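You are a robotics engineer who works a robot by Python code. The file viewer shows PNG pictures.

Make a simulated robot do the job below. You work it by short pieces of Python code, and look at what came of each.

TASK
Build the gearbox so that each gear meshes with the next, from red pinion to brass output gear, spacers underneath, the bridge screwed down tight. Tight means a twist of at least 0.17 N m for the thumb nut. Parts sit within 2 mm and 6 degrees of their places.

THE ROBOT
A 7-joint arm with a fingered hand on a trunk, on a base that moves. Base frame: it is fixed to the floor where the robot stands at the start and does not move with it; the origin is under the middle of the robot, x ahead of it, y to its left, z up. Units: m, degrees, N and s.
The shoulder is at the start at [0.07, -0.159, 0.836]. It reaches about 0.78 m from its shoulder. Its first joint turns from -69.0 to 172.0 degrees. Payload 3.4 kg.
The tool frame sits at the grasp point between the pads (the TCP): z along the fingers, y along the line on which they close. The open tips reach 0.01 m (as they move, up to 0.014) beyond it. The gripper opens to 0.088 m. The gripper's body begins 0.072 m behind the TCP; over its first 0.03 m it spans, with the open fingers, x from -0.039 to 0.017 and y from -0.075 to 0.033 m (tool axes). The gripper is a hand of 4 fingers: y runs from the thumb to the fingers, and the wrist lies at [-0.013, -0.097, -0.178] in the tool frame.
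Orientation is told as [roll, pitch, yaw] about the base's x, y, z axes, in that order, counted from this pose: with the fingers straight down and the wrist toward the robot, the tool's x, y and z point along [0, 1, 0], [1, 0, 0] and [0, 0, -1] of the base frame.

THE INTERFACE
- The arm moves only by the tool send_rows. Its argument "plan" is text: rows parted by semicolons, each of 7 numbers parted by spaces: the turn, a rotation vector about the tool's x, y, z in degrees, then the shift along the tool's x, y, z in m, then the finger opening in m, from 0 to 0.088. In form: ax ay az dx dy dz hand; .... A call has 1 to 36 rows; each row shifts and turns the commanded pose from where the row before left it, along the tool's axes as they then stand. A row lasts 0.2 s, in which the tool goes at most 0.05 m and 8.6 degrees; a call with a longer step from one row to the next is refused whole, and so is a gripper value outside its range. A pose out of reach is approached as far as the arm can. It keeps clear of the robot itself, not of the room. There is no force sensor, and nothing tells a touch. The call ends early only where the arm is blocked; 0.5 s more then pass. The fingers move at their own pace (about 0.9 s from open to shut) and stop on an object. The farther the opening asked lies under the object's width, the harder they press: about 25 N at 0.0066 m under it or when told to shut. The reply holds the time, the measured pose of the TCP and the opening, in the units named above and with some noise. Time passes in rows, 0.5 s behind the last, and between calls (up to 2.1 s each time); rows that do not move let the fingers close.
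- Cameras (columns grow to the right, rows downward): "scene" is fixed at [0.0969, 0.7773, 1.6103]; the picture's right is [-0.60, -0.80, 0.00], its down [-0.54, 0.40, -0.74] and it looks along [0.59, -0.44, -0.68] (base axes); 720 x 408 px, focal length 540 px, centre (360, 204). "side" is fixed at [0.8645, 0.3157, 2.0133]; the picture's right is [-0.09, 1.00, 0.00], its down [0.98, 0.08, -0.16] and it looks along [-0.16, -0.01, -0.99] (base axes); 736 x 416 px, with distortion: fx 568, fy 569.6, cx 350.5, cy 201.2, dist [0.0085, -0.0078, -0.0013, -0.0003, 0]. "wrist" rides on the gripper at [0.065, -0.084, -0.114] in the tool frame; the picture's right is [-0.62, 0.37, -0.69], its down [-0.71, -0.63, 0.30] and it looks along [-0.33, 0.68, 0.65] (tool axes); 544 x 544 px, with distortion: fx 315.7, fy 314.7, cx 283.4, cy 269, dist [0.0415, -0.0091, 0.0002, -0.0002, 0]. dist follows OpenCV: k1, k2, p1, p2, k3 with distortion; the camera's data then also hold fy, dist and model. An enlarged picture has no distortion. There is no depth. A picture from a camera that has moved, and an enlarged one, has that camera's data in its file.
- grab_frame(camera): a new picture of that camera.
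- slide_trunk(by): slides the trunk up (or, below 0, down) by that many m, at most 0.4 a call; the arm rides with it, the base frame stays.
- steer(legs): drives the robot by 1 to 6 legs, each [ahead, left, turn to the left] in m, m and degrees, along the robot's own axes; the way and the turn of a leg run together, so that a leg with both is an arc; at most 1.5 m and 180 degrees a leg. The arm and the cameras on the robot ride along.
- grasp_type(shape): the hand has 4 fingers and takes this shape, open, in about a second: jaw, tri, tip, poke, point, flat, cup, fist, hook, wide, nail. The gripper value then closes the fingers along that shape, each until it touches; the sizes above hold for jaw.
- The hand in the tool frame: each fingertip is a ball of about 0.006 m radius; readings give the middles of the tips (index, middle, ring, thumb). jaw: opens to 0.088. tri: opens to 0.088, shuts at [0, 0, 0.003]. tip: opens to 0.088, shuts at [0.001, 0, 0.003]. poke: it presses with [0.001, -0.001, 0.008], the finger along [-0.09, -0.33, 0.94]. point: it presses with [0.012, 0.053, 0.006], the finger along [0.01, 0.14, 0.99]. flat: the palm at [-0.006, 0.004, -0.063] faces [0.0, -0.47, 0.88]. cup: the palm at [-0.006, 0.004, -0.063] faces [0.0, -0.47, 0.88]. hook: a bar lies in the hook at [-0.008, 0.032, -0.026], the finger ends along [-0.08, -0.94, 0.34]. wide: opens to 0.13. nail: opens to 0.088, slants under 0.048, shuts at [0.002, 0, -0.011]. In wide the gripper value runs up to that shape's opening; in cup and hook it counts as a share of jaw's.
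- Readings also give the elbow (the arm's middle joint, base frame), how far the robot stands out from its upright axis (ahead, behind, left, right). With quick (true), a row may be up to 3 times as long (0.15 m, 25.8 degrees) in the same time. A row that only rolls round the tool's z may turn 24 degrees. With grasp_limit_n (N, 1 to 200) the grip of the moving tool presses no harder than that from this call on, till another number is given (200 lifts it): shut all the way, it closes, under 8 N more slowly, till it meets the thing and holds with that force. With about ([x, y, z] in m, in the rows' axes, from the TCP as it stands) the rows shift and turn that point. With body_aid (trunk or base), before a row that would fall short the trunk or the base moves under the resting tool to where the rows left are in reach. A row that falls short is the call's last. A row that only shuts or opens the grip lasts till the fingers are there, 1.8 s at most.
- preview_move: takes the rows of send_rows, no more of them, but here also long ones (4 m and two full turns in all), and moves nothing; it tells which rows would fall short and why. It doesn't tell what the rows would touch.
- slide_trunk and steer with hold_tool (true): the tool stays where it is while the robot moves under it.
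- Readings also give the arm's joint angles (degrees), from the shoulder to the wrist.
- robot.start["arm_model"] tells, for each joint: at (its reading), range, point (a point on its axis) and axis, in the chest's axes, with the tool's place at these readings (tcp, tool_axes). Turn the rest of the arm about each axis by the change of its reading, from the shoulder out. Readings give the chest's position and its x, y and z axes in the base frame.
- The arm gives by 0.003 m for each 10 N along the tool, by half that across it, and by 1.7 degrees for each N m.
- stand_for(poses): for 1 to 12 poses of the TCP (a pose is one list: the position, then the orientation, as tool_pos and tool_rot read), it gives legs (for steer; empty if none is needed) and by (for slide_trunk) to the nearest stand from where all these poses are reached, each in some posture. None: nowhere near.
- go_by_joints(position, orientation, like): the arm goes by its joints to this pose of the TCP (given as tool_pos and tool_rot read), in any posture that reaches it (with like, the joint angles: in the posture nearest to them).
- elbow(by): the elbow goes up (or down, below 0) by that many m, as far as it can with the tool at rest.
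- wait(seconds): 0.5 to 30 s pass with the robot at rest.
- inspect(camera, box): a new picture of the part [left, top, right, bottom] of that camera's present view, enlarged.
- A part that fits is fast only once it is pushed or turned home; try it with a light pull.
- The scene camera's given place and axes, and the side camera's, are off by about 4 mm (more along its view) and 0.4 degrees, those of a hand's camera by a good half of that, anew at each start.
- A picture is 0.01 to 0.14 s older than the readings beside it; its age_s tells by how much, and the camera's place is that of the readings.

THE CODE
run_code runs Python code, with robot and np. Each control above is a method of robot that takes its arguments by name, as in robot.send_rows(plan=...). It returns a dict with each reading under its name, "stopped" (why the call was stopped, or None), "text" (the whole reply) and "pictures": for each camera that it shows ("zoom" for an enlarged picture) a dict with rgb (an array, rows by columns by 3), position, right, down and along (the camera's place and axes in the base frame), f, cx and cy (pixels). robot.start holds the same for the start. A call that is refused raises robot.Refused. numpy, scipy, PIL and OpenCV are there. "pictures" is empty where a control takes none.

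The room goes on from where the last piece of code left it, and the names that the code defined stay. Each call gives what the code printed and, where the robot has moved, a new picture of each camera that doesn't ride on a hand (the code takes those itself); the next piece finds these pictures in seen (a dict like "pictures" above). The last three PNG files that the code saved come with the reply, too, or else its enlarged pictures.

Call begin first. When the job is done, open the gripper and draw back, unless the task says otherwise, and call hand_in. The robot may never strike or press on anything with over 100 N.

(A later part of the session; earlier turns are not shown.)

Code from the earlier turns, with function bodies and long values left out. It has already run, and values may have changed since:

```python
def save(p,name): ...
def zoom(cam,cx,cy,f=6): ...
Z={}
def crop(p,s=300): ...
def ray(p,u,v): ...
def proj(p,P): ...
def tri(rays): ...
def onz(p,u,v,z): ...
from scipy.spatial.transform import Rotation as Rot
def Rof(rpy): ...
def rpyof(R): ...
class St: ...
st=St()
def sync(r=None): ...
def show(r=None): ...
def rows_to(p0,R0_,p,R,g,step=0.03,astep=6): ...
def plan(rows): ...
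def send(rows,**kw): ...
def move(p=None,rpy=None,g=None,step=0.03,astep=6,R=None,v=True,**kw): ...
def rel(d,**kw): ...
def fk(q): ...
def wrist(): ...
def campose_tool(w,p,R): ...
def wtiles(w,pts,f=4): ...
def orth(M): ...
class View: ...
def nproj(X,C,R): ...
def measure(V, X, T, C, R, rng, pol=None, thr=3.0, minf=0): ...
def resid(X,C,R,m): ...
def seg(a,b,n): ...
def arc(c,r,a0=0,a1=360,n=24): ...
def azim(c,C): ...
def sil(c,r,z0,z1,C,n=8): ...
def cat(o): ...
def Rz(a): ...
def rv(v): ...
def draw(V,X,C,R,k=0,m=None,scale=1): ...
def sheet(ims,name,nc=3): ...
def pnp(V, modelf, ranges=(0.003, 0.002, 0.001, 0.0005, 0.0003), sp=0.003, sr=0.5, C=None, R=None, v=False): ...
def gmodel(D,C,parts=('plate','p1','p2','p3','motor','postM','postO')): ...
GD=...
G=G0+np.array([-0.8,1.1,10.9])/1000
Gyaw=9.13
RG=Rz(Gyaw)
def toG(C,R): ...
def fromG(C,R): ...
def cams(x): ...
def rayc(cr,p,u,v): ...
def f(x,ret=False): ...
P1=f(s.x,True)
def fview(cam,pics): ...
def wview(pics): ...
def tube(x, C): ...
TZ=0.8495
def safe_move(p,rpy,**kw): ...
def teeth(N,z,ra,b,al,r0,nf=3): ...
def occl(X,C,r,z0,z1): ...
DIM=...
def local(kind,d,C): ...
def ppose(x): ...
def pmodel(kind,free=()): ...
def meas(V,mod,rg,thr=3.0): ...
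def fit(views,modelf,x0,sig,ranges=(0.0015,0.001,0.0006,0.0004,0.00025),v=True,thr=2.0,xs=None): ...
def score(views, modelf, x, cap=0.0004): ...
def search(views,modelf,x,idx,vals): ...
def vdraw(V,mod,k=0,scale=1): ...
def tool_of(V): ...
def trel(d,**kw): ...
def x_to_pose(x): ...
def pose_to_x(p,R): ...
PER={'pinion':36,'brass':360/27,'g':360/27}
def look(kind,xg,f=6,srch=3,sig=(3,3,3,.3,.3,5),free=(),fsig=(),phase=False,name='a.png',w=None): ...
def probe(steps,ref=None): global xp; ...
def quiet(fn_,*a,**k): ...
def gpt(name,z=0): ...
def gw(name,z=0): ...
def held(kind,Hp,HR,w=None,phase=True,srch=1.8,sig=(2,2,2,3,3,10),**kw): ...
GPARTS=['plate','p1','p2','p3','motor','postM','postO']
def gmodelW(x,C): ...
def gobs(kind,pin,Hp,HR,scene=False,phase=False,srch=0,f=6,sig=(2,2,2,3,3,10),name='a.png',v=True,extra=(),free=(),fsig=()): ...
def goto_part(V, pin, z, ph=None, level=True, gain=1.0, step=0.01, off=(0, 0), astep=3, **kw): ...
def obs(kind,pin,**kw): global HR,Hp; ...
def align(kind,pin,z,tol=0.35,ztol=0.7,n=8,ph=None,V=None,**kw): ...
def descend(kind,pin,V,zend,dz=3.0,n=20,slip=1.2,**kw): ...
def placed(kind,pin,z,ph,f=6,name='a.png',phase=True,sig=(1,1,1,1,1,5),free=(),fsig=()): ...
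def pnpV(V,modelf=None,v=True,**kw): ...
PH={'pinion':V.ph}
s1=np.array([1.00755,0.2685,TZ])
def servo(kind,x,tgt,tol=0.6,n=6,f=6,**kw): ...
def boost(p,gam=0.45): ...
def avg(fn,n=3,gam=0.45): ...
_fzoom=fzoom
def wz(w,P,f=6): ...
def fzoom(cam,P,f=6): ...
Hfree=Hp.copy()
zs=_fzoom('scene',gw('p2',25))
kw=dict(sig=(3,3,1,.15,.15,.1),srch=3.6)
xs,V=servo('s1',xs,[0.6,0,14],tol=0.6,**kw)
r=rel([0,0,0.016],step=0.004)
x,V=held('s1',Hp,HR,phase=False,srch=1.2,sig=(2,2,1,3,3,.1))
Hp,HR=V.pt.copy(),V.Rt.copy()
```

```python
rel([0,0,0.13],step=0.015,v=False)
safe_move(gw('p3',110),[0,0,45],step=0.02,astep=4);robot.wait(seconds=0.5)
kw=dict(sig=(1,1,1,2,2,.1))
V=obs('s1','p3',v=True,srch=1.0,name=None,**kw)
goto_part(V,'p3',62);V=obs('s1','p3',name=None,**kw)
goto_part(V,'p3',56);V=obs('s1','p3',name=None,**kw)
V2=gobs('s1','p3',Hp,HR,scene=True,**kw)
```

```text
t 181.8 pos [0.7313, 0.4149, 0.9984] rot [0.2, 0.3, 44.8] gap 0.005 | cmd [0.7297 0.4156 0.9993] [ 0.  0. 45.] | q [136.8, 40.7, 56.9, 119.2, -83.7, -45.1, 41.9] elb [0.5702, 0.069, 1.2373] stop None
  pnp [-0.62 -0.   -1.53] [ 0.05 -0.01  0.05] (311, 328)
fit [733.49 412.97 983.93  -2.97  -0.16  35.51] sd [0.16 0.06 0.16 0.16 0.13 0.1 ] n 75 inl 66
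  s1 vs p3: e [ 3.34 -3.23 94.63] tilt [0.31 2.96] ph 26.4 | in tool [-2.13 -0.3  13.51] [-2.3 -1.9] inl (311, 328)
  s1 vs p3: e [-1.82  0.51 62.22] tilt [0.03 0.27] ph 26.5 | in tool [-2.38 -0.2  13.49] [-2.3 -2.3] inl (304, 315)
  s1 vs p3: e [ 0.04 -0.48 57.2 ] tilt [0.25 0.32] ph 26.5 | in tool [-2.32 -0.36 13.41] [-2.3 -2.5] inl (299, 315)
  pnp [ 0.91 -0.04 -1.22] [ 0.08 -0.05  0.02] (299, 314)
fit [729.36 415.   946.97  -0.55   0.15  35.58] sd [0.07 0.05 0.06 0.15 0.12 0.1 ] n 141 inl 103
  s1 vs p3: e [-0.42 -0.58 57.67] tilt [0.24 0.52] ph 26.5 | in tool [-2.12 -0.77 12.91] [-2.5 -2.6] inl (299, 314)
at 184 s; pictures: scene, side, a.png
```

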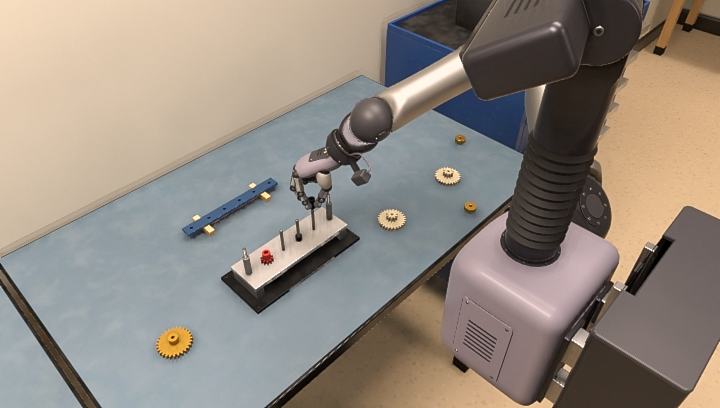

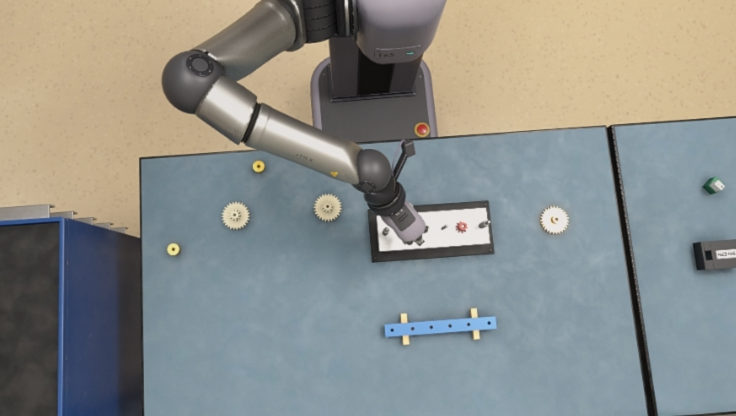

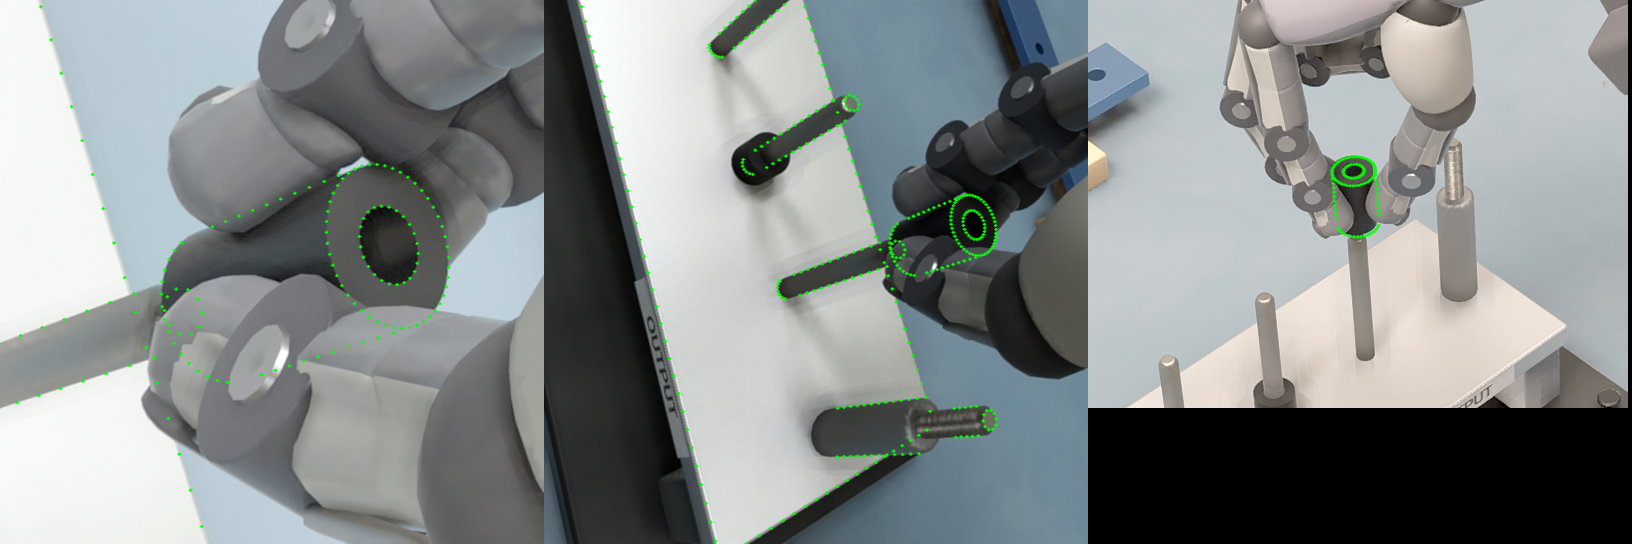

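```python
def start_on(kind,pin,V,ztop=52.0,tol=0.45,**kw):
    global Hfree
    V,ok=align(kind,pin,ztop+1.3,V=V,tol=tol,ztol=0.8,n=10,**kw)
    Hfree=Hp.copy()
    if not ok: print('not aligned');return V,False
    d=V.e[2]-(ztop-1.6)
    rel(RG@np.array([-V.e[0]*.6,-V.e[1]*.6,-d])/1000,v=False);V=obs(kind,pin,**kw)
    for i in range(4):
        if V.e[2]<ztop-1.0: return V,True
        lat=-V.e[:2]/max(np.hypot(*V.e[:2]),1e-6)*min(np.hypot(*V.e[:2])+0.2,0.9)
        pf=V.tp+V.tR@Hfree;zf=(pf[2]-G[2])*1000;lag=(st.p[2]-V.tp[2])*1000
        print('   resting; free z',round(zf,2),'lag',round(lag,2))
        rel(RG@np.array([lat[0],lat[1],-0.5 if zf>ztop-0.9 else 0])/1000,v=False);V=obs(kind,pin,**kw)
    return V,V.e[2]<ztop-1.0
V,ok=start_on('s1','p3',V,**kw);print(ok);show()
```

```text
s1 vs p3: e [ 0.52 -0.22 53.38] tilt [0.32 0.45] ph 26.4 | in tool [-2.33 -0.39 13.41] [-2.4 -2.6] inl (292, 316)
  s1 vs p3: e [-0.2  -0.04 51.72] tilt [0.3  0.65] ph 26.4 | in tool [-2.34 -0.46 13.37] [-2.5 -2.7] inl (278, 311)
  s1 vs p3: e [ 0.36  0.81 53.15] tilt [-0.25 -0.95] ph 26.5 | in tool [-2.36 -0.18 13.52] [-2.2 -2.3] inl (294, 312)
  s1 vs p3: e [ 0.39  0.51 53.98] tilt [0.27 0.28] ph 26.4 | in tool [-2.33 -0.4  13.32] [-2.4 -2.5] inl (295, 317)
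  s1 vs p3: e [-0.15 -0.01 54.37] tilt [0.41 0.5 ] ph 26.5 | in tool [-2.31 -0.54 13.25] [-2.5 -2.8] inl (296, 317)
  s1 vs p3: e [-0.1  -0.25 52.21] tilt [0.12 0.12] ph 26.5 | in tool [-2.37 -0.38 13.43] [-2.4 -2.7] inl (294, 309)
  s1 vs p3: e [-0.11 -0.19 52.24] tilt [-0.   -0.08] ph 26.5 | in tool [-2.33 -0.4  13.32] [-2.4 -2.5] inl (295, 308)
  s1 vs p3: e [ 0.05 -0.2  53.94] tilt [-0.09 -0.25] ph 26.4 | in tool [-2.33 -0.33 13.36] [-2.3 -2.4] inl (296, 317)
  s1 vs p3: e [ 0.06 -0.44 51.15] tilt [-0.07 -0.1 ] ph 26.5 | in tool [-2.36 -0.3  13.47] [-2.3 -2.5] inl (284, 312)
   resting; free z 51.25 lag 1.15
  s1 vs p3: e [-0.22  0.49 50.57] tilt [-0.06 -0.08] ph 26.4 | in tool [-2.36 -0.34 13.38] [-2.4 -2.5] inl (272, 308)
True
t 189.7 pos [0.7273, 0.418, 0.9534] rot [2.6, -2.5, 44.8] gap 0.0051 | cmd [0.7268 0.4178 0.9547] [ 2.3 -2.7 45. ] | q [132.3, 42.1, 53.0, 123.7, -97.4, -37.9, 52.2] elb [0.5807, 0.0631, 1.2192] stop None
at 190 s; pictures: scene, side, a.png
```

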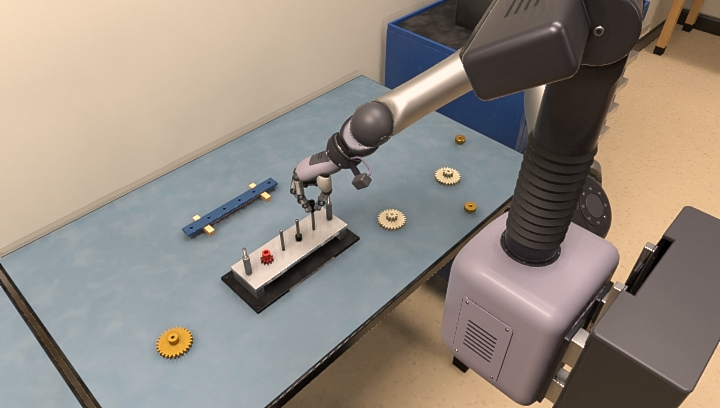

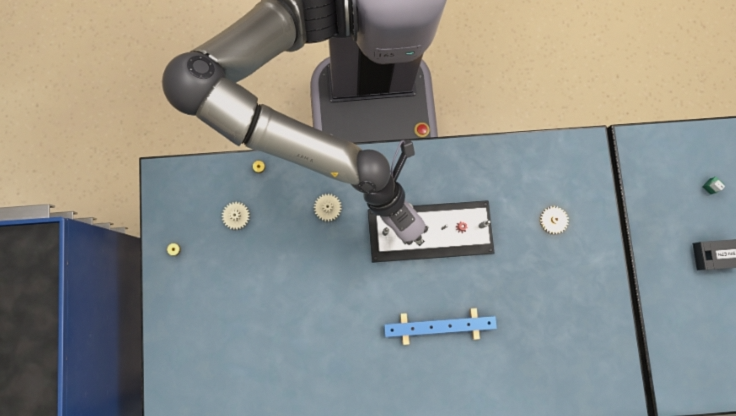

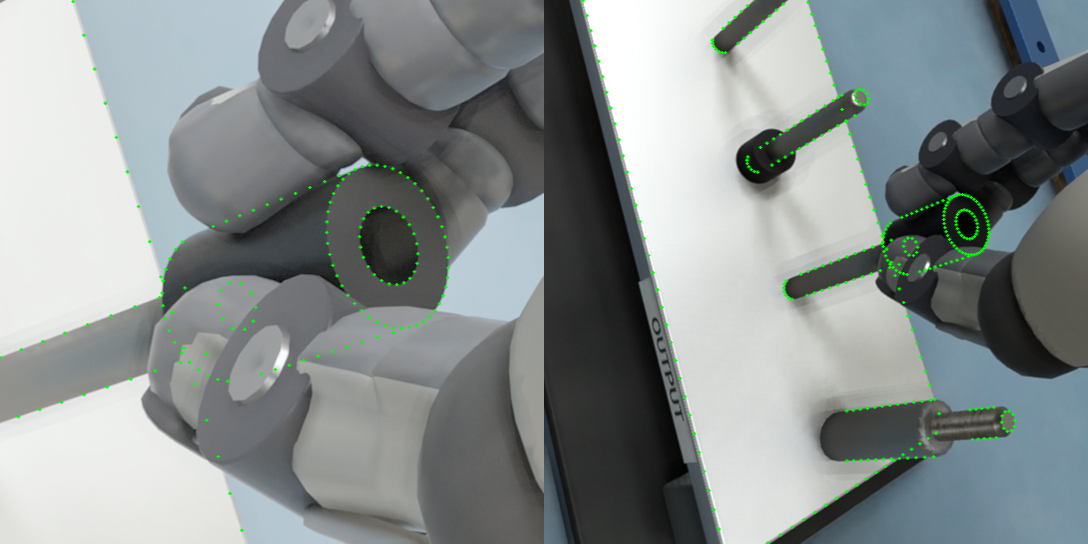

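```python
V=descend('s1','p3',V,36,dz=3,**kw)
if V.e[2]<37: V=descend('s1','p3',V,1.0,dz=4.5,n=9,**kw)
show();zs=_fzoom('scene',gw('p3',25));save(zs,'b.png')
```

```text
s1 vs p3: e [-0.04 -0.1  47.03] tilt [ 0.26 -0.87] ph 26.5 | in tool [-2.19 -0.27 13.41] [-1.6 -2.3] inl (284, 305)
     cmd-act z 1.83 slip [0.14 0.06 0.05]
  s1 vs p3: e [-0.24  0.01 44.54] tilt [-0.72  0.19] ph 26.5 | in tool [-2.56 -0.12 13.41] [-3.  -2.2] inl (277, 298)
     cmd-act z 1.32 slip [-0.22  0.21  0.05]
  s1 vs p3: e [-0.35 -0.03 41.83] tilt [-0.22  0.28] ph 26.4 | in tool [-2.51 -0.26 13.3 ] [-2.8 -2.6] inl (276, 300)
     cmd-act z 1.13 slip [-0.17  0.07 -0.06]
  s1 vs p3: e [-0.18  0.09 39.43] tilt [0.07 0.2 ] ph 26.5 | in tool [-2.46 -0.3  13.42] [-2.5 -2.8] inl (268, 299)
     cmd-act z 0.41 slip [-0.13  0.03  0.06]
  s1 vs p3: e [ 0.16  0.2  35.57] tilt [-0.15 -0.03] ph 26.5 | in tool [-2.57 -0.42 13.32] [-2.5 -2.4] inl (257, 301)
     cmd-act z 1.36 slip [-0.24 -0.09 -0.04]
  s1 vs p3: e [ 0.17  0.2  32.06] tilt [-0.21 -0.16] ph 26.4 | in tool [-2.56 -0.56 13.3 ] [-2.4 -2.3] inl (266, 299)
     cmd-act z 0.38 slip [-0.23 -0.23 -0.06]
  s1 vs p3: e [ 0.04 -0.02 27.59] tilt [0.02 0.1 ] ph 26.4 | in tool [-2.38 -0.78 13.11] [-2.6 -2.6] inl (257, 292)
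     cmd-act z 0.54 slip [-0.05 -0.45 -0.26]
  s1 vs p3: e [ 0.16 -0.1  21.09] tilt [-0.27 -0.17] ph 26.4 | in tool [-2.49 -0.14 13.5 ] [-2.5 -2.2] inl (264, 292)
     cmd-act z 2.17 slip [-0.16  0.19  0.14]
  s1 vs p3: e [ 0.1  -0.02 17.77] tilt [-0.14 -0.34] ph 26.5 | in tool [-2.53 -0.35 12.93] [-2.3 -2.2] inl (266, 291)
     cmd-act z 1.55 slip [-0.2  -0.02 -0.43]
  s1 vs p3: e [-0.3  -0.34 14.39] tilt [0.45 0.56] ph 26.5 | in tool [-2.48 -0.66 12.65] [-2.7 -3.2] inl (261, 290)
     cmd-act z 0.71 slip [-0.15 -0.33 -0.72]
  s1 vs p3: e [-0.26 -0.24  8.71] tilt [0.28 0.32] ph 26.5 | in tool [-2.45 -0.6  12.68] [-2.6 -2.9] inl (243, 283)
     cmd-act z 1.85 slip [-0.12 -0.27 -0.68]
  s1 vs p3: e [-0.09 -0.12  3.89] tilt [-0.04 -0.11] ph 26.5 | in tool [-2.46 -0.64 12.92] [-2.4 -2.4] inl (233, 272)
     cmd-act z 1.94 slip [-0.13 -0.31 -0.44]
  s1 vs p3: e [-0.23 -1.02  1.76] tilt [1.75 2.16] ph 26.5 | in tool [-2.84 -1.18 13.33] [-3.2 -5.2] inl (244, 272)
     cmd-act z 0.72 slip [-0.51 -0.85 -0.03]
  s1 vs p3: e [-1.05 -0.71  1.78] tilt [1.51 1.42] ph 26.5 | in tool [-2.15 -1.63 12.44] [-2.7 -4.6] inl (236, 271)
     cmd-act z 0.84 slip [ 0.18 -1.3  -0.92]
t 201.7 pos [0.7267, 0.4174, 0.9036] rot [2.4, -2.6, 44.8] gap 0.0054 | cmd [0.7277 0.4164 0.9045] [ 2.3 -2.7 45. ] | q [126.1, 40.9, 49.7, 124.4, -111.5, -34.6, 61.5] elb [0.5923, 0.0724, 1.1972] stop None
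at 202 s; pictures: scene, side, a.png, b.png
```

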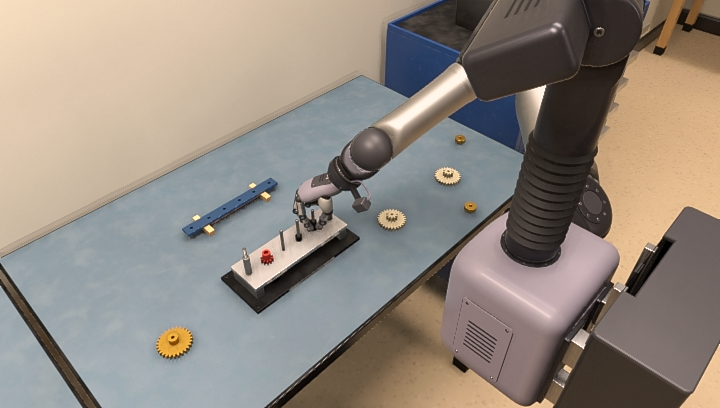

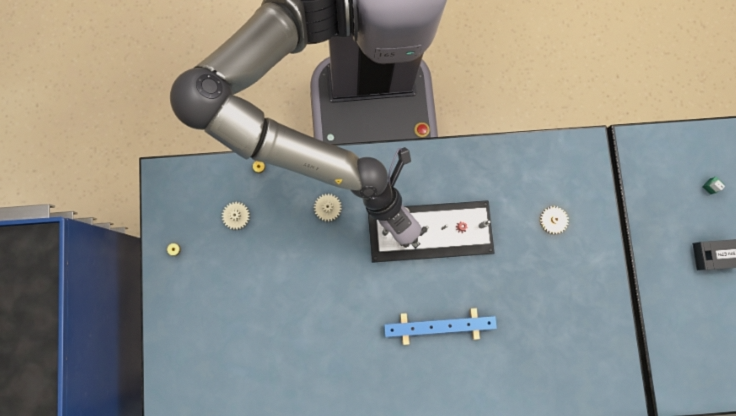

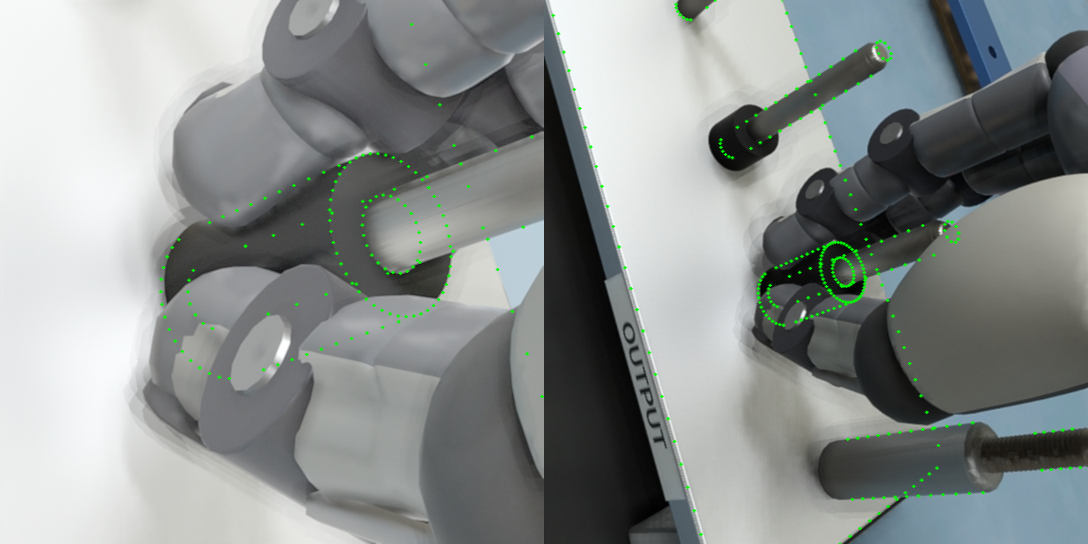

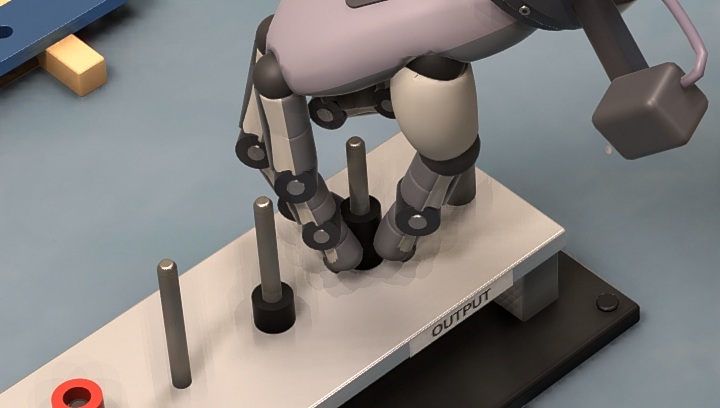

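```python
move(g=0.022,v=False);robot.wait(seconds=0.5)
rel([0,0,0.08],step=0.008)
V=placed('s1','p3',0,0,phase=False,name='b.png')
BOOST=None
ims=[];GX={}
for k,kind in[('gA','g'),('gB','g'),('brass','brass')]:
    vs=[fview('scene',[Z[k][0]]),fview('side',[Z[k][1]])]
    x=np.r_[P1[k][:2]*1000,TZ*1000,0,0,0];DIM['g']['ph2']=0
    x=search(vs,pmodel(kind),x,(5,),(np.arange(0,360/27,0.5),))
    if kind=='g':
        fr=('h','t','ra','b','ra2','ph2','rb');x=np.r_[x,[DIM[kind][a] for a in fr]]
        x=search(vs,pmodel(kind,fr),x,(11,),(np.arange(0,36,1.5),));x=search(vs,pmodel(kind,fr),x,(7,),(np.arange(-1.5,1.6,.5),));sg=[1,1,.5,.5,.5,5,.3]
    else:
        fr=('h','t','ra','b','r','rb');x=np.r_[x,[DIM[kind][a] for a in fr]];x=search(vs,pmodel(kind,fr),x,(7,),(np.arange(-1.5,1.6,.5),));sg=[1,1,.5,.5,.5,.3]
    print(k,fr);x,ms=fit(vs,pmodel(kind,fr),x,[1,1,1,.05,.05,3]+sg,ranges=(0.0008,0.0006,0.0005));GX[k]=x
    for V_ in vs:
        im=vdraw(V_,pmodel(kind,fr)(x,V_.C),scale=2);h_,w_=im.shape[:2];ims.append(im[h_//2-240:h_//2+240,w_//2-240:w_//2+240])
sheet(ims[0::2]+ims[1::2],'a.png',3)
```

```text
t 206.3 pos [0.7288, 0.416, 0.984] rot [2.5, -2.5, 44.9] gap 0.0229 | cmd [0.7277 0.4164 0.9845] [ 2.3 -2.7 45. ] | q [135.7, 42.8, 54.8, 122.1, -89.1, -40.3, 46.1] elb [0.5695, 0.0597, 1.226] stop None
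  placed s1 on p3: e [ 0.38 -0.05 -0.4 ] tilt [-0.15 -0.04] ph -0.0 (297, 308) n 88
gA ('h', 't', 'ra', 'b', 'ra2', 'ph2', 'rb')
fit [690.43 256.34 850.08  -0.01   0.01   8.41  19.94   7.93  28.72   0.39  11.55  22.71   2.98] sd [0.02 0.02 0.12 0.04 0.04 0.04 0.13 0.12 0.04 0.04 0.08 0.18 0.05] n 631 inl 631
gB ('h', 't', 'ra', 'b', 'ra2', 'ph2', 'rb')
fit [724.09  70.35 849.92  -0.01   0.01  12.11  19.93   7.93  28.72   0.37  11.58   9.42   2.99] sd [0.02 0.03 0.11 0.04 0.05 0.05 0.12 0.11 0.05 0.04 0.08 0.19 0.05] n 635 inl 635
brass ('h', 't', 'ra', 'b', 'r', 'rb')
fit [676.16 721.06 850.52   0.02   0.03  10.05  19.35   7.86  28.71   0.43   7.98   2.99] sd [0.02 0.02 0.1  0.04 0.04 0.04 0.12 0.11 0.04 0.03 0.03 0.04] n 606 inl 606
at 206 s; pictures: scene, side, b.png, a.png
```

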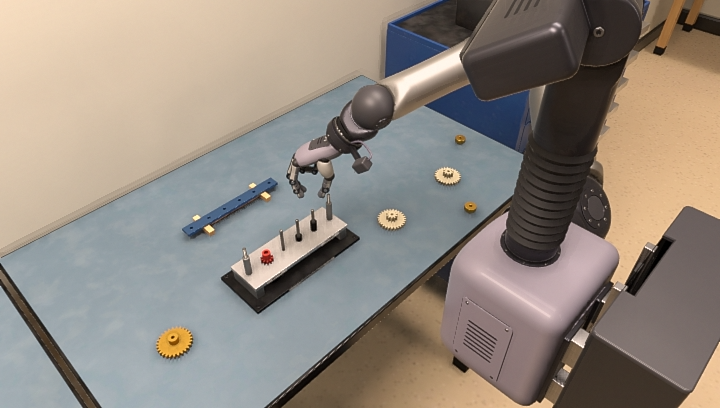

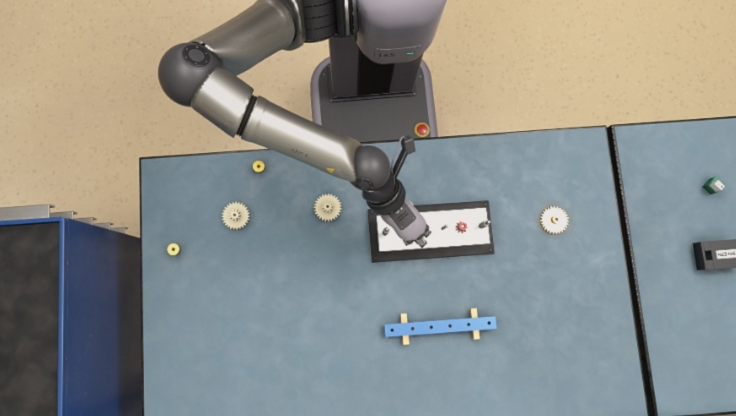

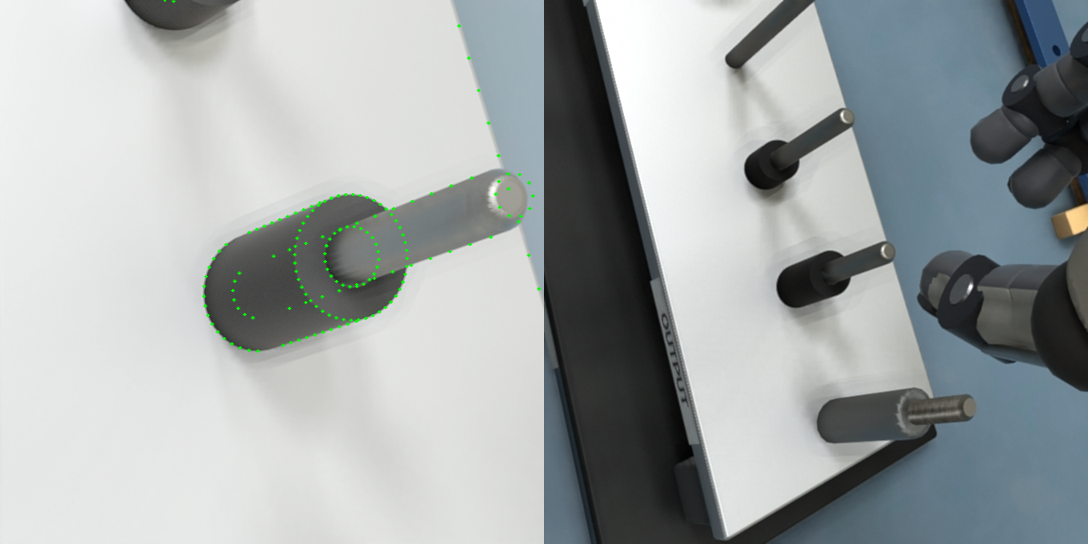

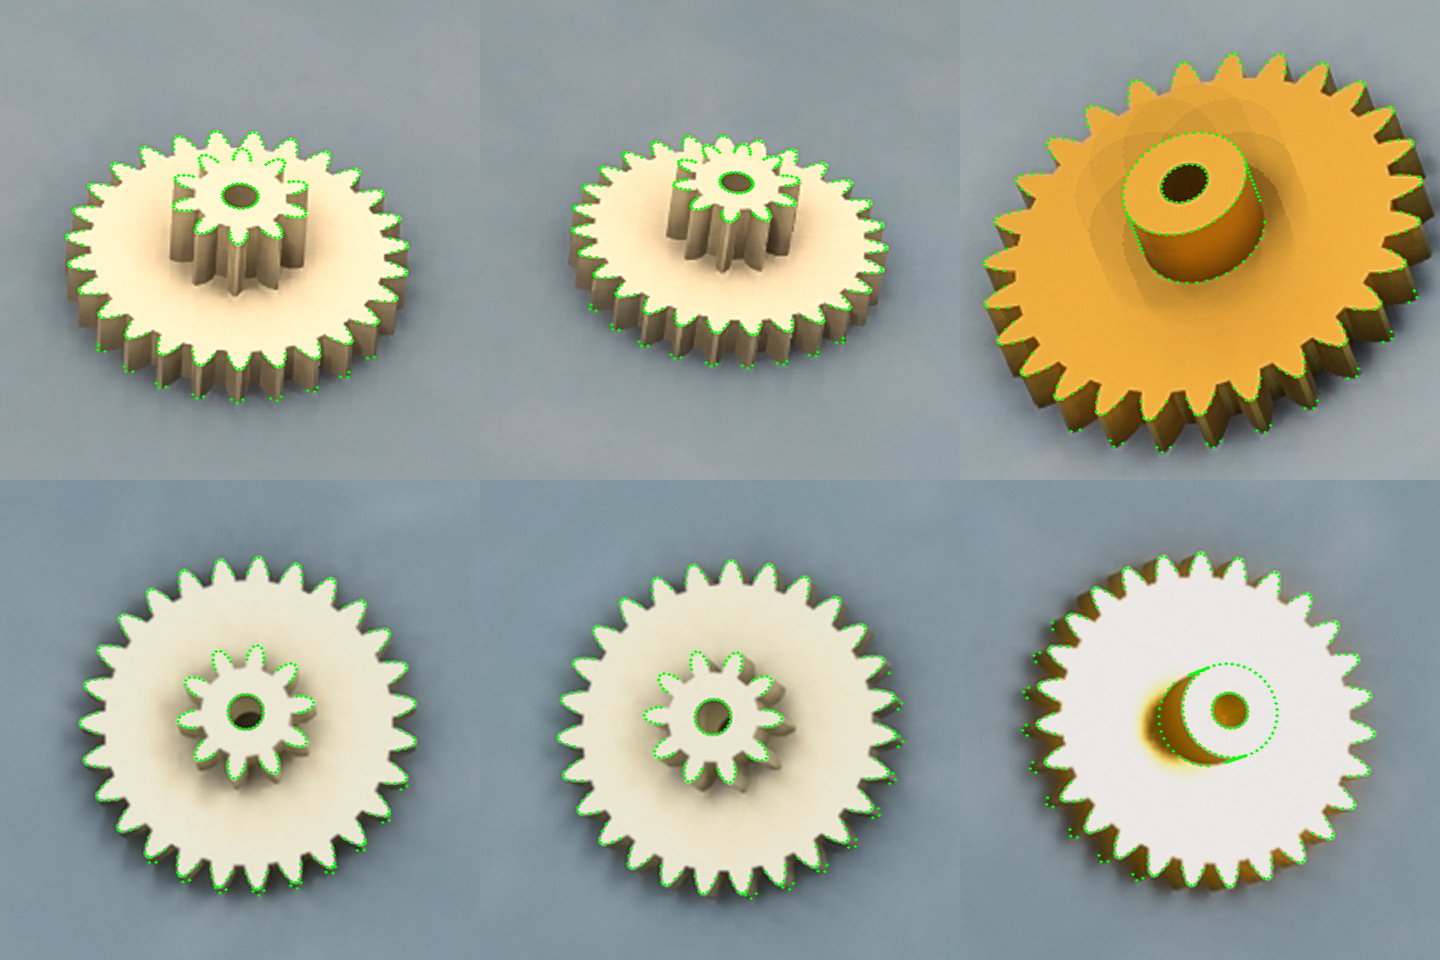

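```python
GD['hp']=51.6
DIM['g'].update(h=20.0,t=8.0,ra=28.8,b=0.45,ra2=11.8,ph2=0.0,b2=0.48,rb=3.12);DIM['brass'].update(h=19.5,t=8.0,ra=28.8,b=0.45,r=8.0,rb=3.12)
gA=np.array([0.69043,0.25634,TZ]);gB=np.array([0.72409,0.07035,TZ]);gC=np.array([0.67616,0.72106,TZ])
move(st.p+[0,0,0.02],g=0.04,v=False)
safe_move(gA+[0,0,0.15],[0,0,13.1],step=0.02,astep=4)
move(gA+[0,0,0.045],step=0.015);robot.wait(seconds=0.5)
fr=('h','t','ra','b','ra2','b2','ph2','rb')
xs,V=look('g',np.r_[gA*1000,0,0,-4.92],f=4.2,srch=4.2,sig=(3,3,1,.2,.2,1),free=fr,fsig=(.3,.3,.1,.2,.2,.2,.5,.2))
```

```text
t 209.3 pos [0.6917, 0.2561, 0.9994] rot [0.1, -0.1, 13.3] gap 0.0394 | cmd [0.6904 0.2563 0.9995] [ 0.   0.  13.1] | q [152.5, 74.1, 49.2, 141.3, -97.7, -72.6, 62.8] elb [0.4856, -0.0437, 1.1587] stop None
t 210.4 pos [0.6926, 0.2546, 0.956] rot [-0.1, -0.1, 13.4] gap 0.0394 | cmd [0.6904 0.2563 0.8945] [ 0.   0.  13.1] | q [147.5, 75.2, 43.8, 144.0, -108.2, -68.7, 66.8] elb [0.4897, -0.0467, 1.1459] stop None
fit [689.91 254.96 850.29   0.03   0.04  -4.92  19.94   7.93  28.9    0.33  11.83   0.46  -0.01   3.09] sd [0.17 0.08 0.4  0.06 0.07 0.02 0.09 0.08 0.05 0.05 0.04 0.03 0.07 0.02] n 319 inl 316
in tool mm [  1.08  -3.18 105.18] axis [ 0.15 -0.2 ]
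at 211 s; pictures: scene, side, a.png
```

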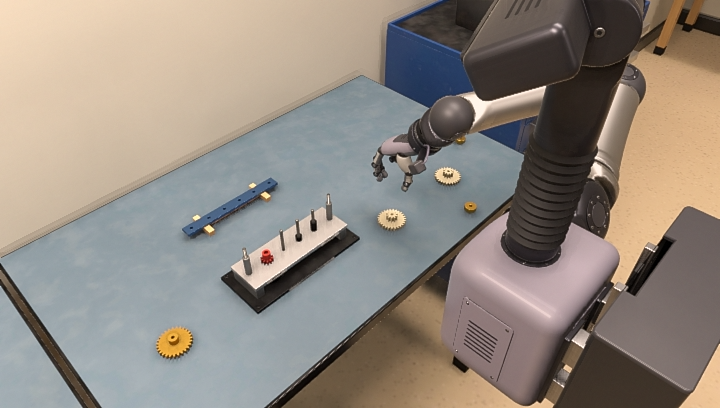

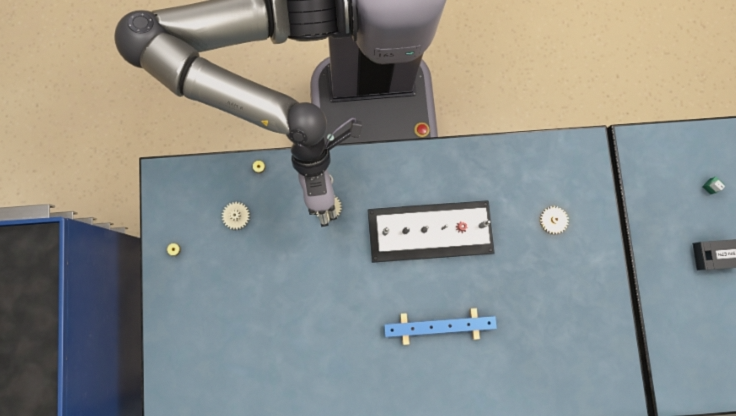

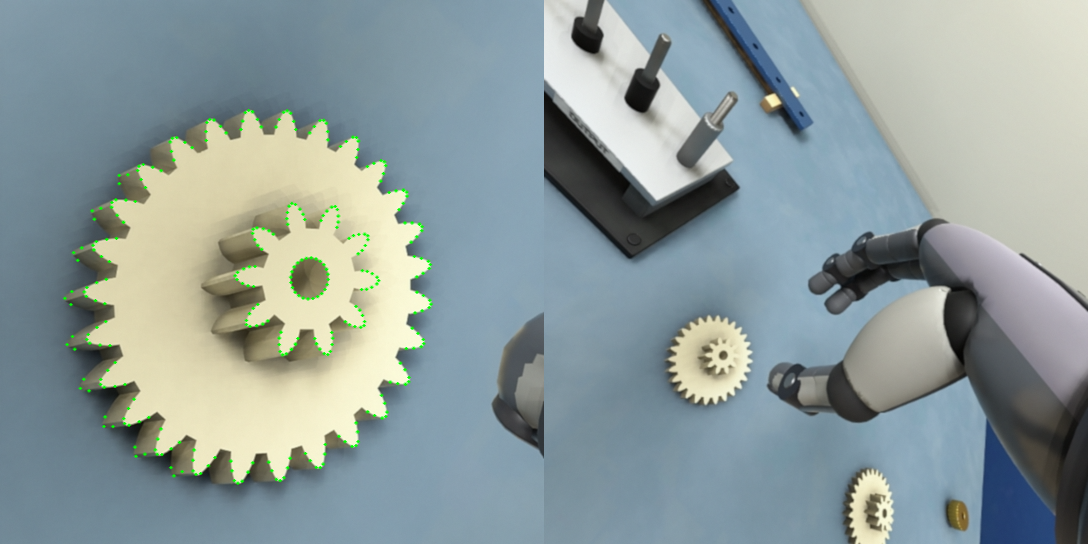

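```python
print(st.r['text'])
def move(p=None,rpy=None,g=None,step=0.03,astep=6,R=None,v=True,**kw):
    p=st.p if p is None else np.array(p,float)
    R=(st.R if rpy is None else Rof(rpy)) if R is None else R
    if g is not None: st.g=g
    r=send(rows_to(st.p,st.R,p,R,st.g,step,astep),**kw)
    st.p=p.copy();st.R=R.copy()
    if v: show(r)
    ea=np.degrees(Rot.from_matrix(R.T@Rof(r['tool_rot'])).magnitude())
    if np.linalg.norm(np.array(r['tool_pos'])-p)>0.009 or ea>2.5 or 'short' in r['text']:
        print('FELL SHORT',r['text']);sync();raise RuntimeError('short')
    return r
sync();move(st.p+[0,0,0.06],[0,0,13.1])
r=robot.steer(legs=[[-0.11,0,0]]);sync(r);show();print(r['robot x, y, heading'])
for P in (gA+[0,0,0.018],gB+[0,0,0.018],gw('p1',18),np.array([0.619,0.1066,0.865]),np.array([0.8038,-0.045,0.865])):
    print(robot.preview_move(plan=plan(rows_to(st.p,st.R,P,Rof([0,0,13]),st.g,0.03,8)))['text'].split('\n')[0])
```

```text
time: 210.4
tool_pos: [0.6926, 0.2546, 0.956]
tool_rot: [-0.1, -0.1, 13.4]
finger_gap: 0.0394
shape: tri
fingertips: [[0.0083, 0.0254, 0.0023], [-0.0082, 0.0261, 0.003], [-0.0205, -0.0057, -0.0467], [-0.0011, -0.0263, 0.0024]]
joint angles: [147.5, 75.2, 43.8, 144.0, -108.2, -68.7, 66.8]
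elbow: [0.4897, -0.0467, 1.1459]
out of reach, approached as far as the arm can: row 4 (row 4: joint 4 at its end (1 is at the shoulder); short by 0.016 m and 0.0 degrees)
joints allow a turn about the tool's z of: [0.0, -230.0]
trunk travel left (down, up): [-0.703, 0.137]
robot x, y, heading: [0.2801, 0.3497, 9.7]
stands out: [0.447, 0.241, 0.249, 0.494]
chest position: [0.2804, 0.3465, 1.0801]
chest axes: [[0.9854, 0.1704, -0.0002], [-0.1704, 0.9854, 0.0014], [0.0004, -0.0014, 1.0]]
t 212.4 pos [0.6909, 0.2545, 1.0136] rot [0.1, 0.3, 12.7] gap 0.0394 | cmd [0.6922 0.2548 1.0163] [ 0.   0.  13.1] | q [152.5, 73.7, 52.9, 139.4, -93.7, -75.2, 61.3] elb [0.4836, -0.0443, 1.1585] stop None
t 214.2 pos [0.5837, 0.2369, 1.0145] rot [0.1, 0.3, 12.8] gap 0.0394 | cmd [0.5837 0.2369 1.0145] [ 0.1  0.3 12.8] | q [152.5, 73.8, 52.9, 139.5, -93.7, -75.2, 61.3] elb [0.3767, -0.0633, 1.1574] stop None
[0.1743, 0.3277, 10.0]
every row is in reach
every row is in reach
every row is in reach
every row is in reach
every row is in reach
at 214 s; pictures: scene, side
```

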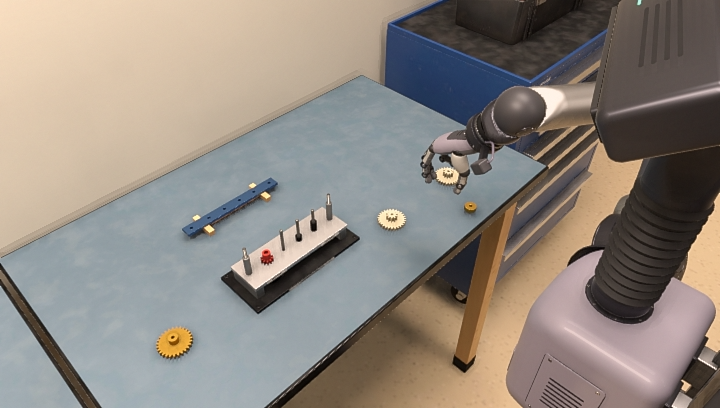

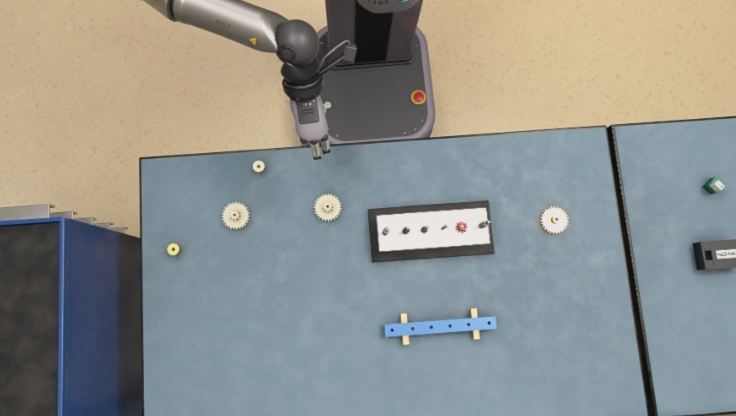

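```python
DIM['g'].update(ra=28.87,b=0.36,ra2=11.83,b2=0.46,rb=3.1);DIM['brass'].update(ra=28.87,b=0.36,rb=3.1)
safe_move(gA+[0,0,0.10],[0,0,13.1],step=0.02)
move(gA+[0,0,0.045],step=0.015);robot.wait(seconds=0.5)
kw=dict(sig=(3,3,1,.2,.2,1),srch=3.6,f=4.2)
xs=np.r_[gA*1000,0,0,-4.92]
xs,V=servo('g',xs,[0.6,0,30],tol=1.0,**kw)
xs,V=servo('g',xs,[0.6,0,18.5],tol=0.6,**kw)
Hp,HR=V.pt.copy(),V.Rt.copy()
r=move(g=0.0,grasp_limit_n=10);r=robot.wait(seconds=1);print(r['finger_gap'],r['fingertips'])
def held(kind,Hp,HR,w=None,dph=0,srch=1.8,sig=(2,2,2,3,3,10),f=6,name='a.png',phase=False):
    w=w or wrist();V0=wview([w]);tp,tR=tool_of(V0);xg=pose_to_x(tp+tR@Hp,tR@HR)
    V=wview([wz(w,xg[:3]/1000+[0,0,DIM[kind]['h']/2000-0.003],f)]);mf=pmodel(kind);x=xg
    g_=np.arange(-srch,srch+.01,.6)
    x=search([V],mf,x,(0,1,5),(g_,g_,np.arange(-dph,dph+.01,1.0)))
    x,ms=fit([V],mf,x,sig,ranges=(0.0008,0.0005,0.0004,0.00025))
    if name: sheet([vdraw(V,mf(x,V.C)),w['rgb']],name)
    p,R=ppose(x);V.pt,V.Rt=tR.T@(p-tp),tR.T@R;print('in tool mm',(V.pt*1000).round(2),'axis',np.degrees(-V.Rt[:2,2]).round(2));return x,V
x,V=held('g',Hp,HR,dph=8,f=4.2,name='b.png');Hp,HR=V.pt.copy(),V.Rt.copy()
r=rel([0,0,0.016],step=0.004);print(r['fingertips'])
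x,V=held('g',Hp,HR,dph=2,f=4.2,srch=1.2);Hp,HR=V.pt.copy(),V.Rt.copy()
```

```text
t 216.1 pos [0.6906, 0.2583, 0.9489] rot [0.2, 0.2, 13.5] gap 0.0394 | cmd [0.6904 0.2563 0.9495] [ 0.   0.  13.1] | q [134.4, 57.7, 46.6, 120.4, -105.9, -54.4, 62.9] elb [0.4385, -0.0147, 1.1914] stop None
t 217.4 pos [0.689, 0.2565, 0.8948] rot [0.2, 0.1, 13.5] gap 0.0394 | cmd [0.6904 0.2563 0.8945] [ 0.   0.  13.1] | q [127.0, 57.8, 44.4, 121.3, -117.1, -50.3, 69.9] elb [0.4525, -0.015, 1.1707] stop None
  servo err [-0.35  0.72 15.48] x [689.93 256.83 850.56   0.15  -0.03  -4.91] read z 0.8948
  servo err [ 0.25  0.17 -0.2 ] x [690.52 257.27 849.54   0.05   0.13  -4.89] read z 0.8794
  servo err [ 0.26  0.17 11.29] x [690.52 257.28 849.54   0.06   0.13  -4.89] read z 0.8794
  servo err [ 0.1  -0.74 -0.44] x [689.51 256.43 850.11  -0.05  -0.01  -4.93] read z 0.8689
  servo err [ 0.42 -0.36 -0.34] x [689.54 256.36 850.14  -0.05   0.03  -4.95] read z 0.8691
t 221.9 pos [0.69, 0.2547, 0.8678] rot [0.1, -0.1, 13.4] gap 0.0234 | cmd [0.6907 0.2564 0.8681] [ 0.   0.  13.1] | q [123.1, 56.9, 43.2, 120.5, -122.7, -47.9, 73.8] elb [0.4575, -0.01, 1.1642] stop None
0.0162 [[0.0084, 0.0106, 0.0033], [-0.0075, 0.0151, 0.0019], [-0.0206, -0.006, -0.051], [-0.001, -0.014, 0.0015]]
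fit [691.38 254.98 850.35  -0.05  -0.    -3.95] sd [0.04 0.02 0.05 0.05 0.05 0.03] n 247 inl 242
in tool mm [-0.45 -0.16 18.45] axis [-0.09 -0.31]
t 224.2 pos [0.6899, 0.2572, 0.8829] rot [0.0, 0.0, 13.4] gap 0.0176 | cmd [0.6907 0.2564 0.8841] [ 0.   0.  13.1] | q [125.5, 57.0, 43.5, 120.9, -119.4, -49.1, 71.9] elb [0.4523, -0.0095, 1.1687] stop None
[[0.0059, 0.0127, 0.0033], [-0.0075, 0.0151, 0.0019], [-0.0209, -0.0044, -0.0548], [-0.001, -0.014, 0.0015]]
fit [690.65 255.54 865.79  -1.67   0.46  -4.16] sd [0.04 0.02 0.05 0.05 0.05 0.03] n 249 inl 238
in tool mm [-1.19  0.09 18.17] axis [-1.59 -0.86]
at 224 s; pictures: scene, side, b.png, a.png
```

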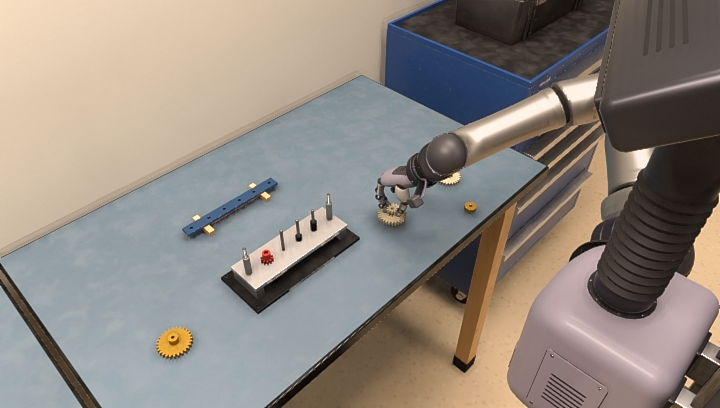

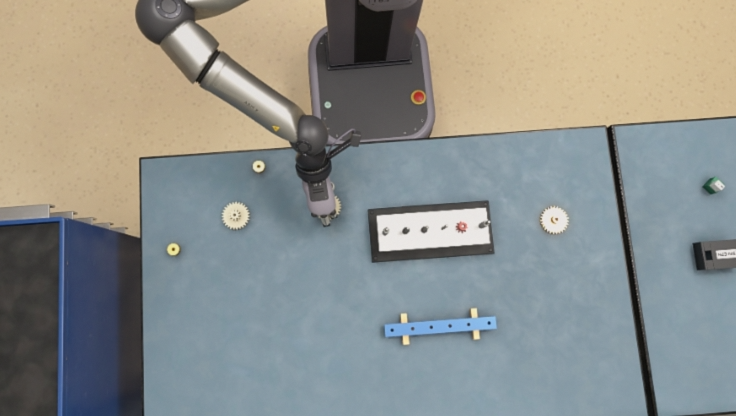

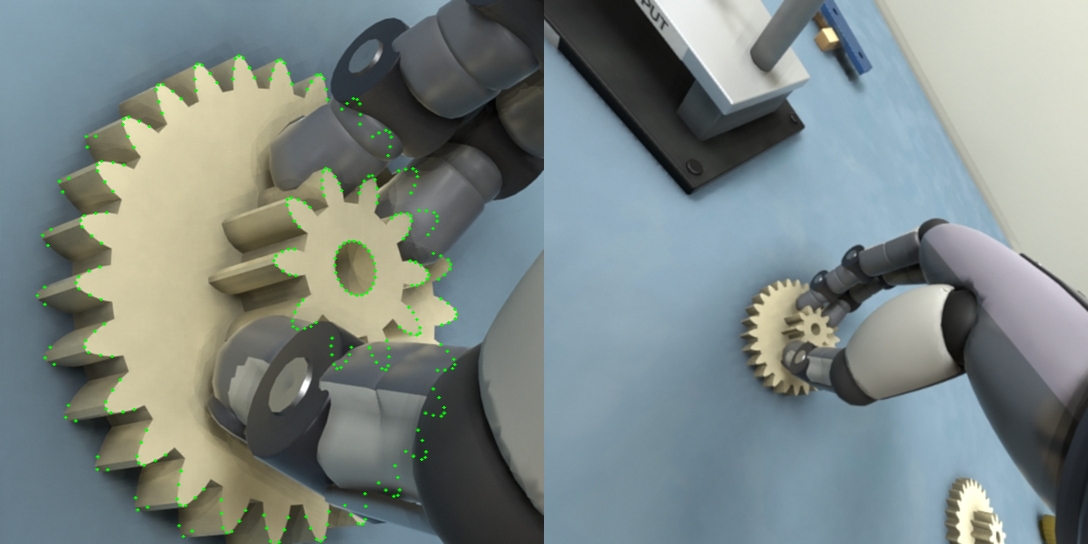

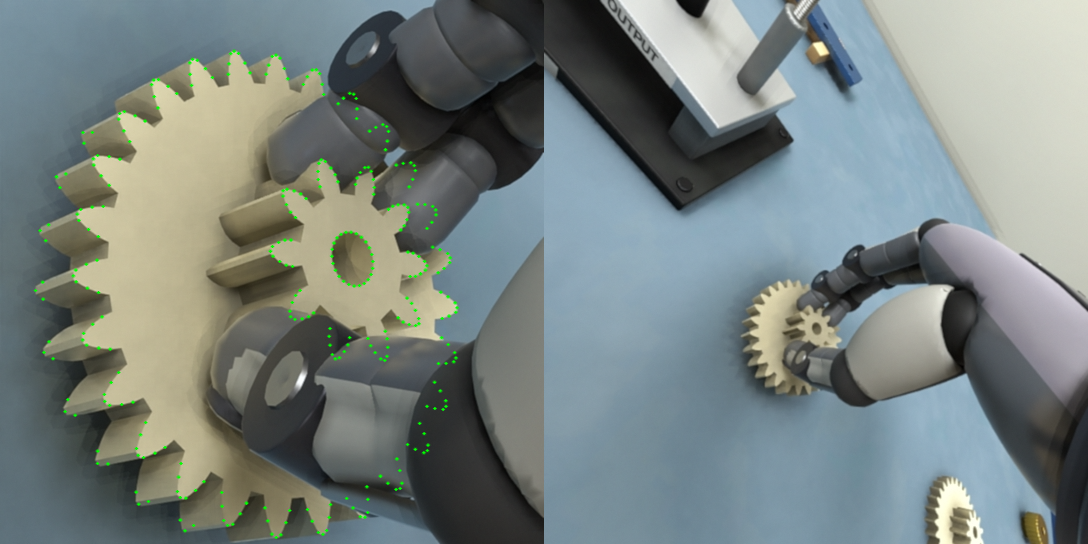

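```python
OCC=[];HOCC=[]
def add_occ(kind,p):
    d=DIM[kind];z=p[2]
    if kind in('g','brass'): return [(p[:2],0.0295,z,z+0.008),(p[:2],0.012 if kind=='g' else 0.0085,z,z+d['h']/1000)]
    if kind=='pinion': return [(p[:2],0.012,z,z+0.009),(p[:2],0.008,z,z+0.022)]
    return [(p[:2],d['r']/1000+0.0005,z,z+d['h']/1000)]
OCC+=add_occ('pinion',gw('motor'))+add_occ('s2',gw('p2'))+add_occ('s1',gw('p3'))
def hidden(X,C,occ):
    h=np.zeros(len(X),bool)
    for c,r,z0,z1 in occ:
        o=np.array([c[0],c[1],0]);h|=occl(X-o,C-o,r,z0,z1)
    return h
def gmodelW(x,C):
    X,T=gmodel(GD,RG.T@(C-G),GPARTS);X=G+X@RG.T;return X,T@RG.T,~hidden(X,C,OCC+HOCC)
_gobs=gobs
def gobs(kind,pin,Hp,HR,**kw):
    global HOCC
    r=st.r;p=np.array(r['tool_pos'])+Rof(r['tool_rot'])@Hp;HOCC=add_occ(kind,p) if kind in('g','brass') else []
    try: return _gobs(kind,pin,Hp,HR,**kw)
    finally: HOCC=[]
def top_phase(kind,pin,z,ph,name=None,rngph=None):
    vs=[fview('side',[_fzoom('side',gw(pin,z+8))]),fview('scene',[_fzoom('scene',gw(pin,z+8))])];mf=pmodel(kind)
    x=np.r_[gw(pin,z)*1000,0,0,ph+Gyaw];rg=rngph or PER[kind]/2
    x=search(vs,mf,x,(5,),(np.arange(-rg,rg,0.5),));x,ms=fit(vs,mf,x,[.5,.5,.7,.3,.3,3],ranges=(0.0007,0.0005),v=False)
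    print(f'  top {kind} on {pin}: e',(RG.T@(x[:3]/1000-gw(pin))*1000).round(2),'tilt',x[3:5].round(2),'ph',round(x[5]-Gyaw,2))
    if name: sheet([vdraw(V_,mf(x,V_.C)) for V_ in vs],name)
    return x[5]-Gyaw
wrap=lambda a,p:(a+p/2)%p-p/2
def mesh_phase(php,near):
    a=wrap(php+90,36);t=90-a*10/27+180/27
    return near+wrap(t-near,360/27)
PH['pinion']=top_phase('pinion','motor',0,4.8,'b.png')
phA=mesh_phase(PH['pinion'],-6);print('target',phA)
rel([0,0,0.12],step=0.015,v=False)
safe_move(gw('p1',105),[0,0,21],step=0.02,astep=4);robot.wait(seconds=0.5)
kw=dict(sig=(1,1,1,2,2,3),f=4.2)
V=obs('g','p1',v=True,srch=1.0,**kw)
```

```text
top pinion on motor: e [ 0.24 -0.14  0.9 ] tilt [0.02 0.07] ph 4.62
target -5.0426524308345035
t 229.4 pos [0.7193, 0.4905, 0.9952] rot [0.0, 0.1, 21.2] gap 0.0176 | cmd [0.7179 0.4887 0.9943] [ 0.  0. 21.] | q [123.6, 14.4, 62.1, 87.2, -89.4, -54.9, 63.8] elb [0.5113, 0.1826, 1.228] stop None
  pnp [ 0.18  0.38 -0.72] [-0.01  0.05  0.03] (254, 273)
fit [719.55 488.05 976.15  -2.47  -0.08   3.5 ] sd [0.05 0.02 0.05 0.05 0.05 0.03] n 250 inl 239
  g vs p1: e [ 1.48 -0.89 86.85] tilt [0.31 2.45] ph -5.6 | in tool [-1.43  0.23 18.11] [-2.2 -0.9] inl (254, 273)
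at 230 s; pictures: scene, side, b.png, a.png
```

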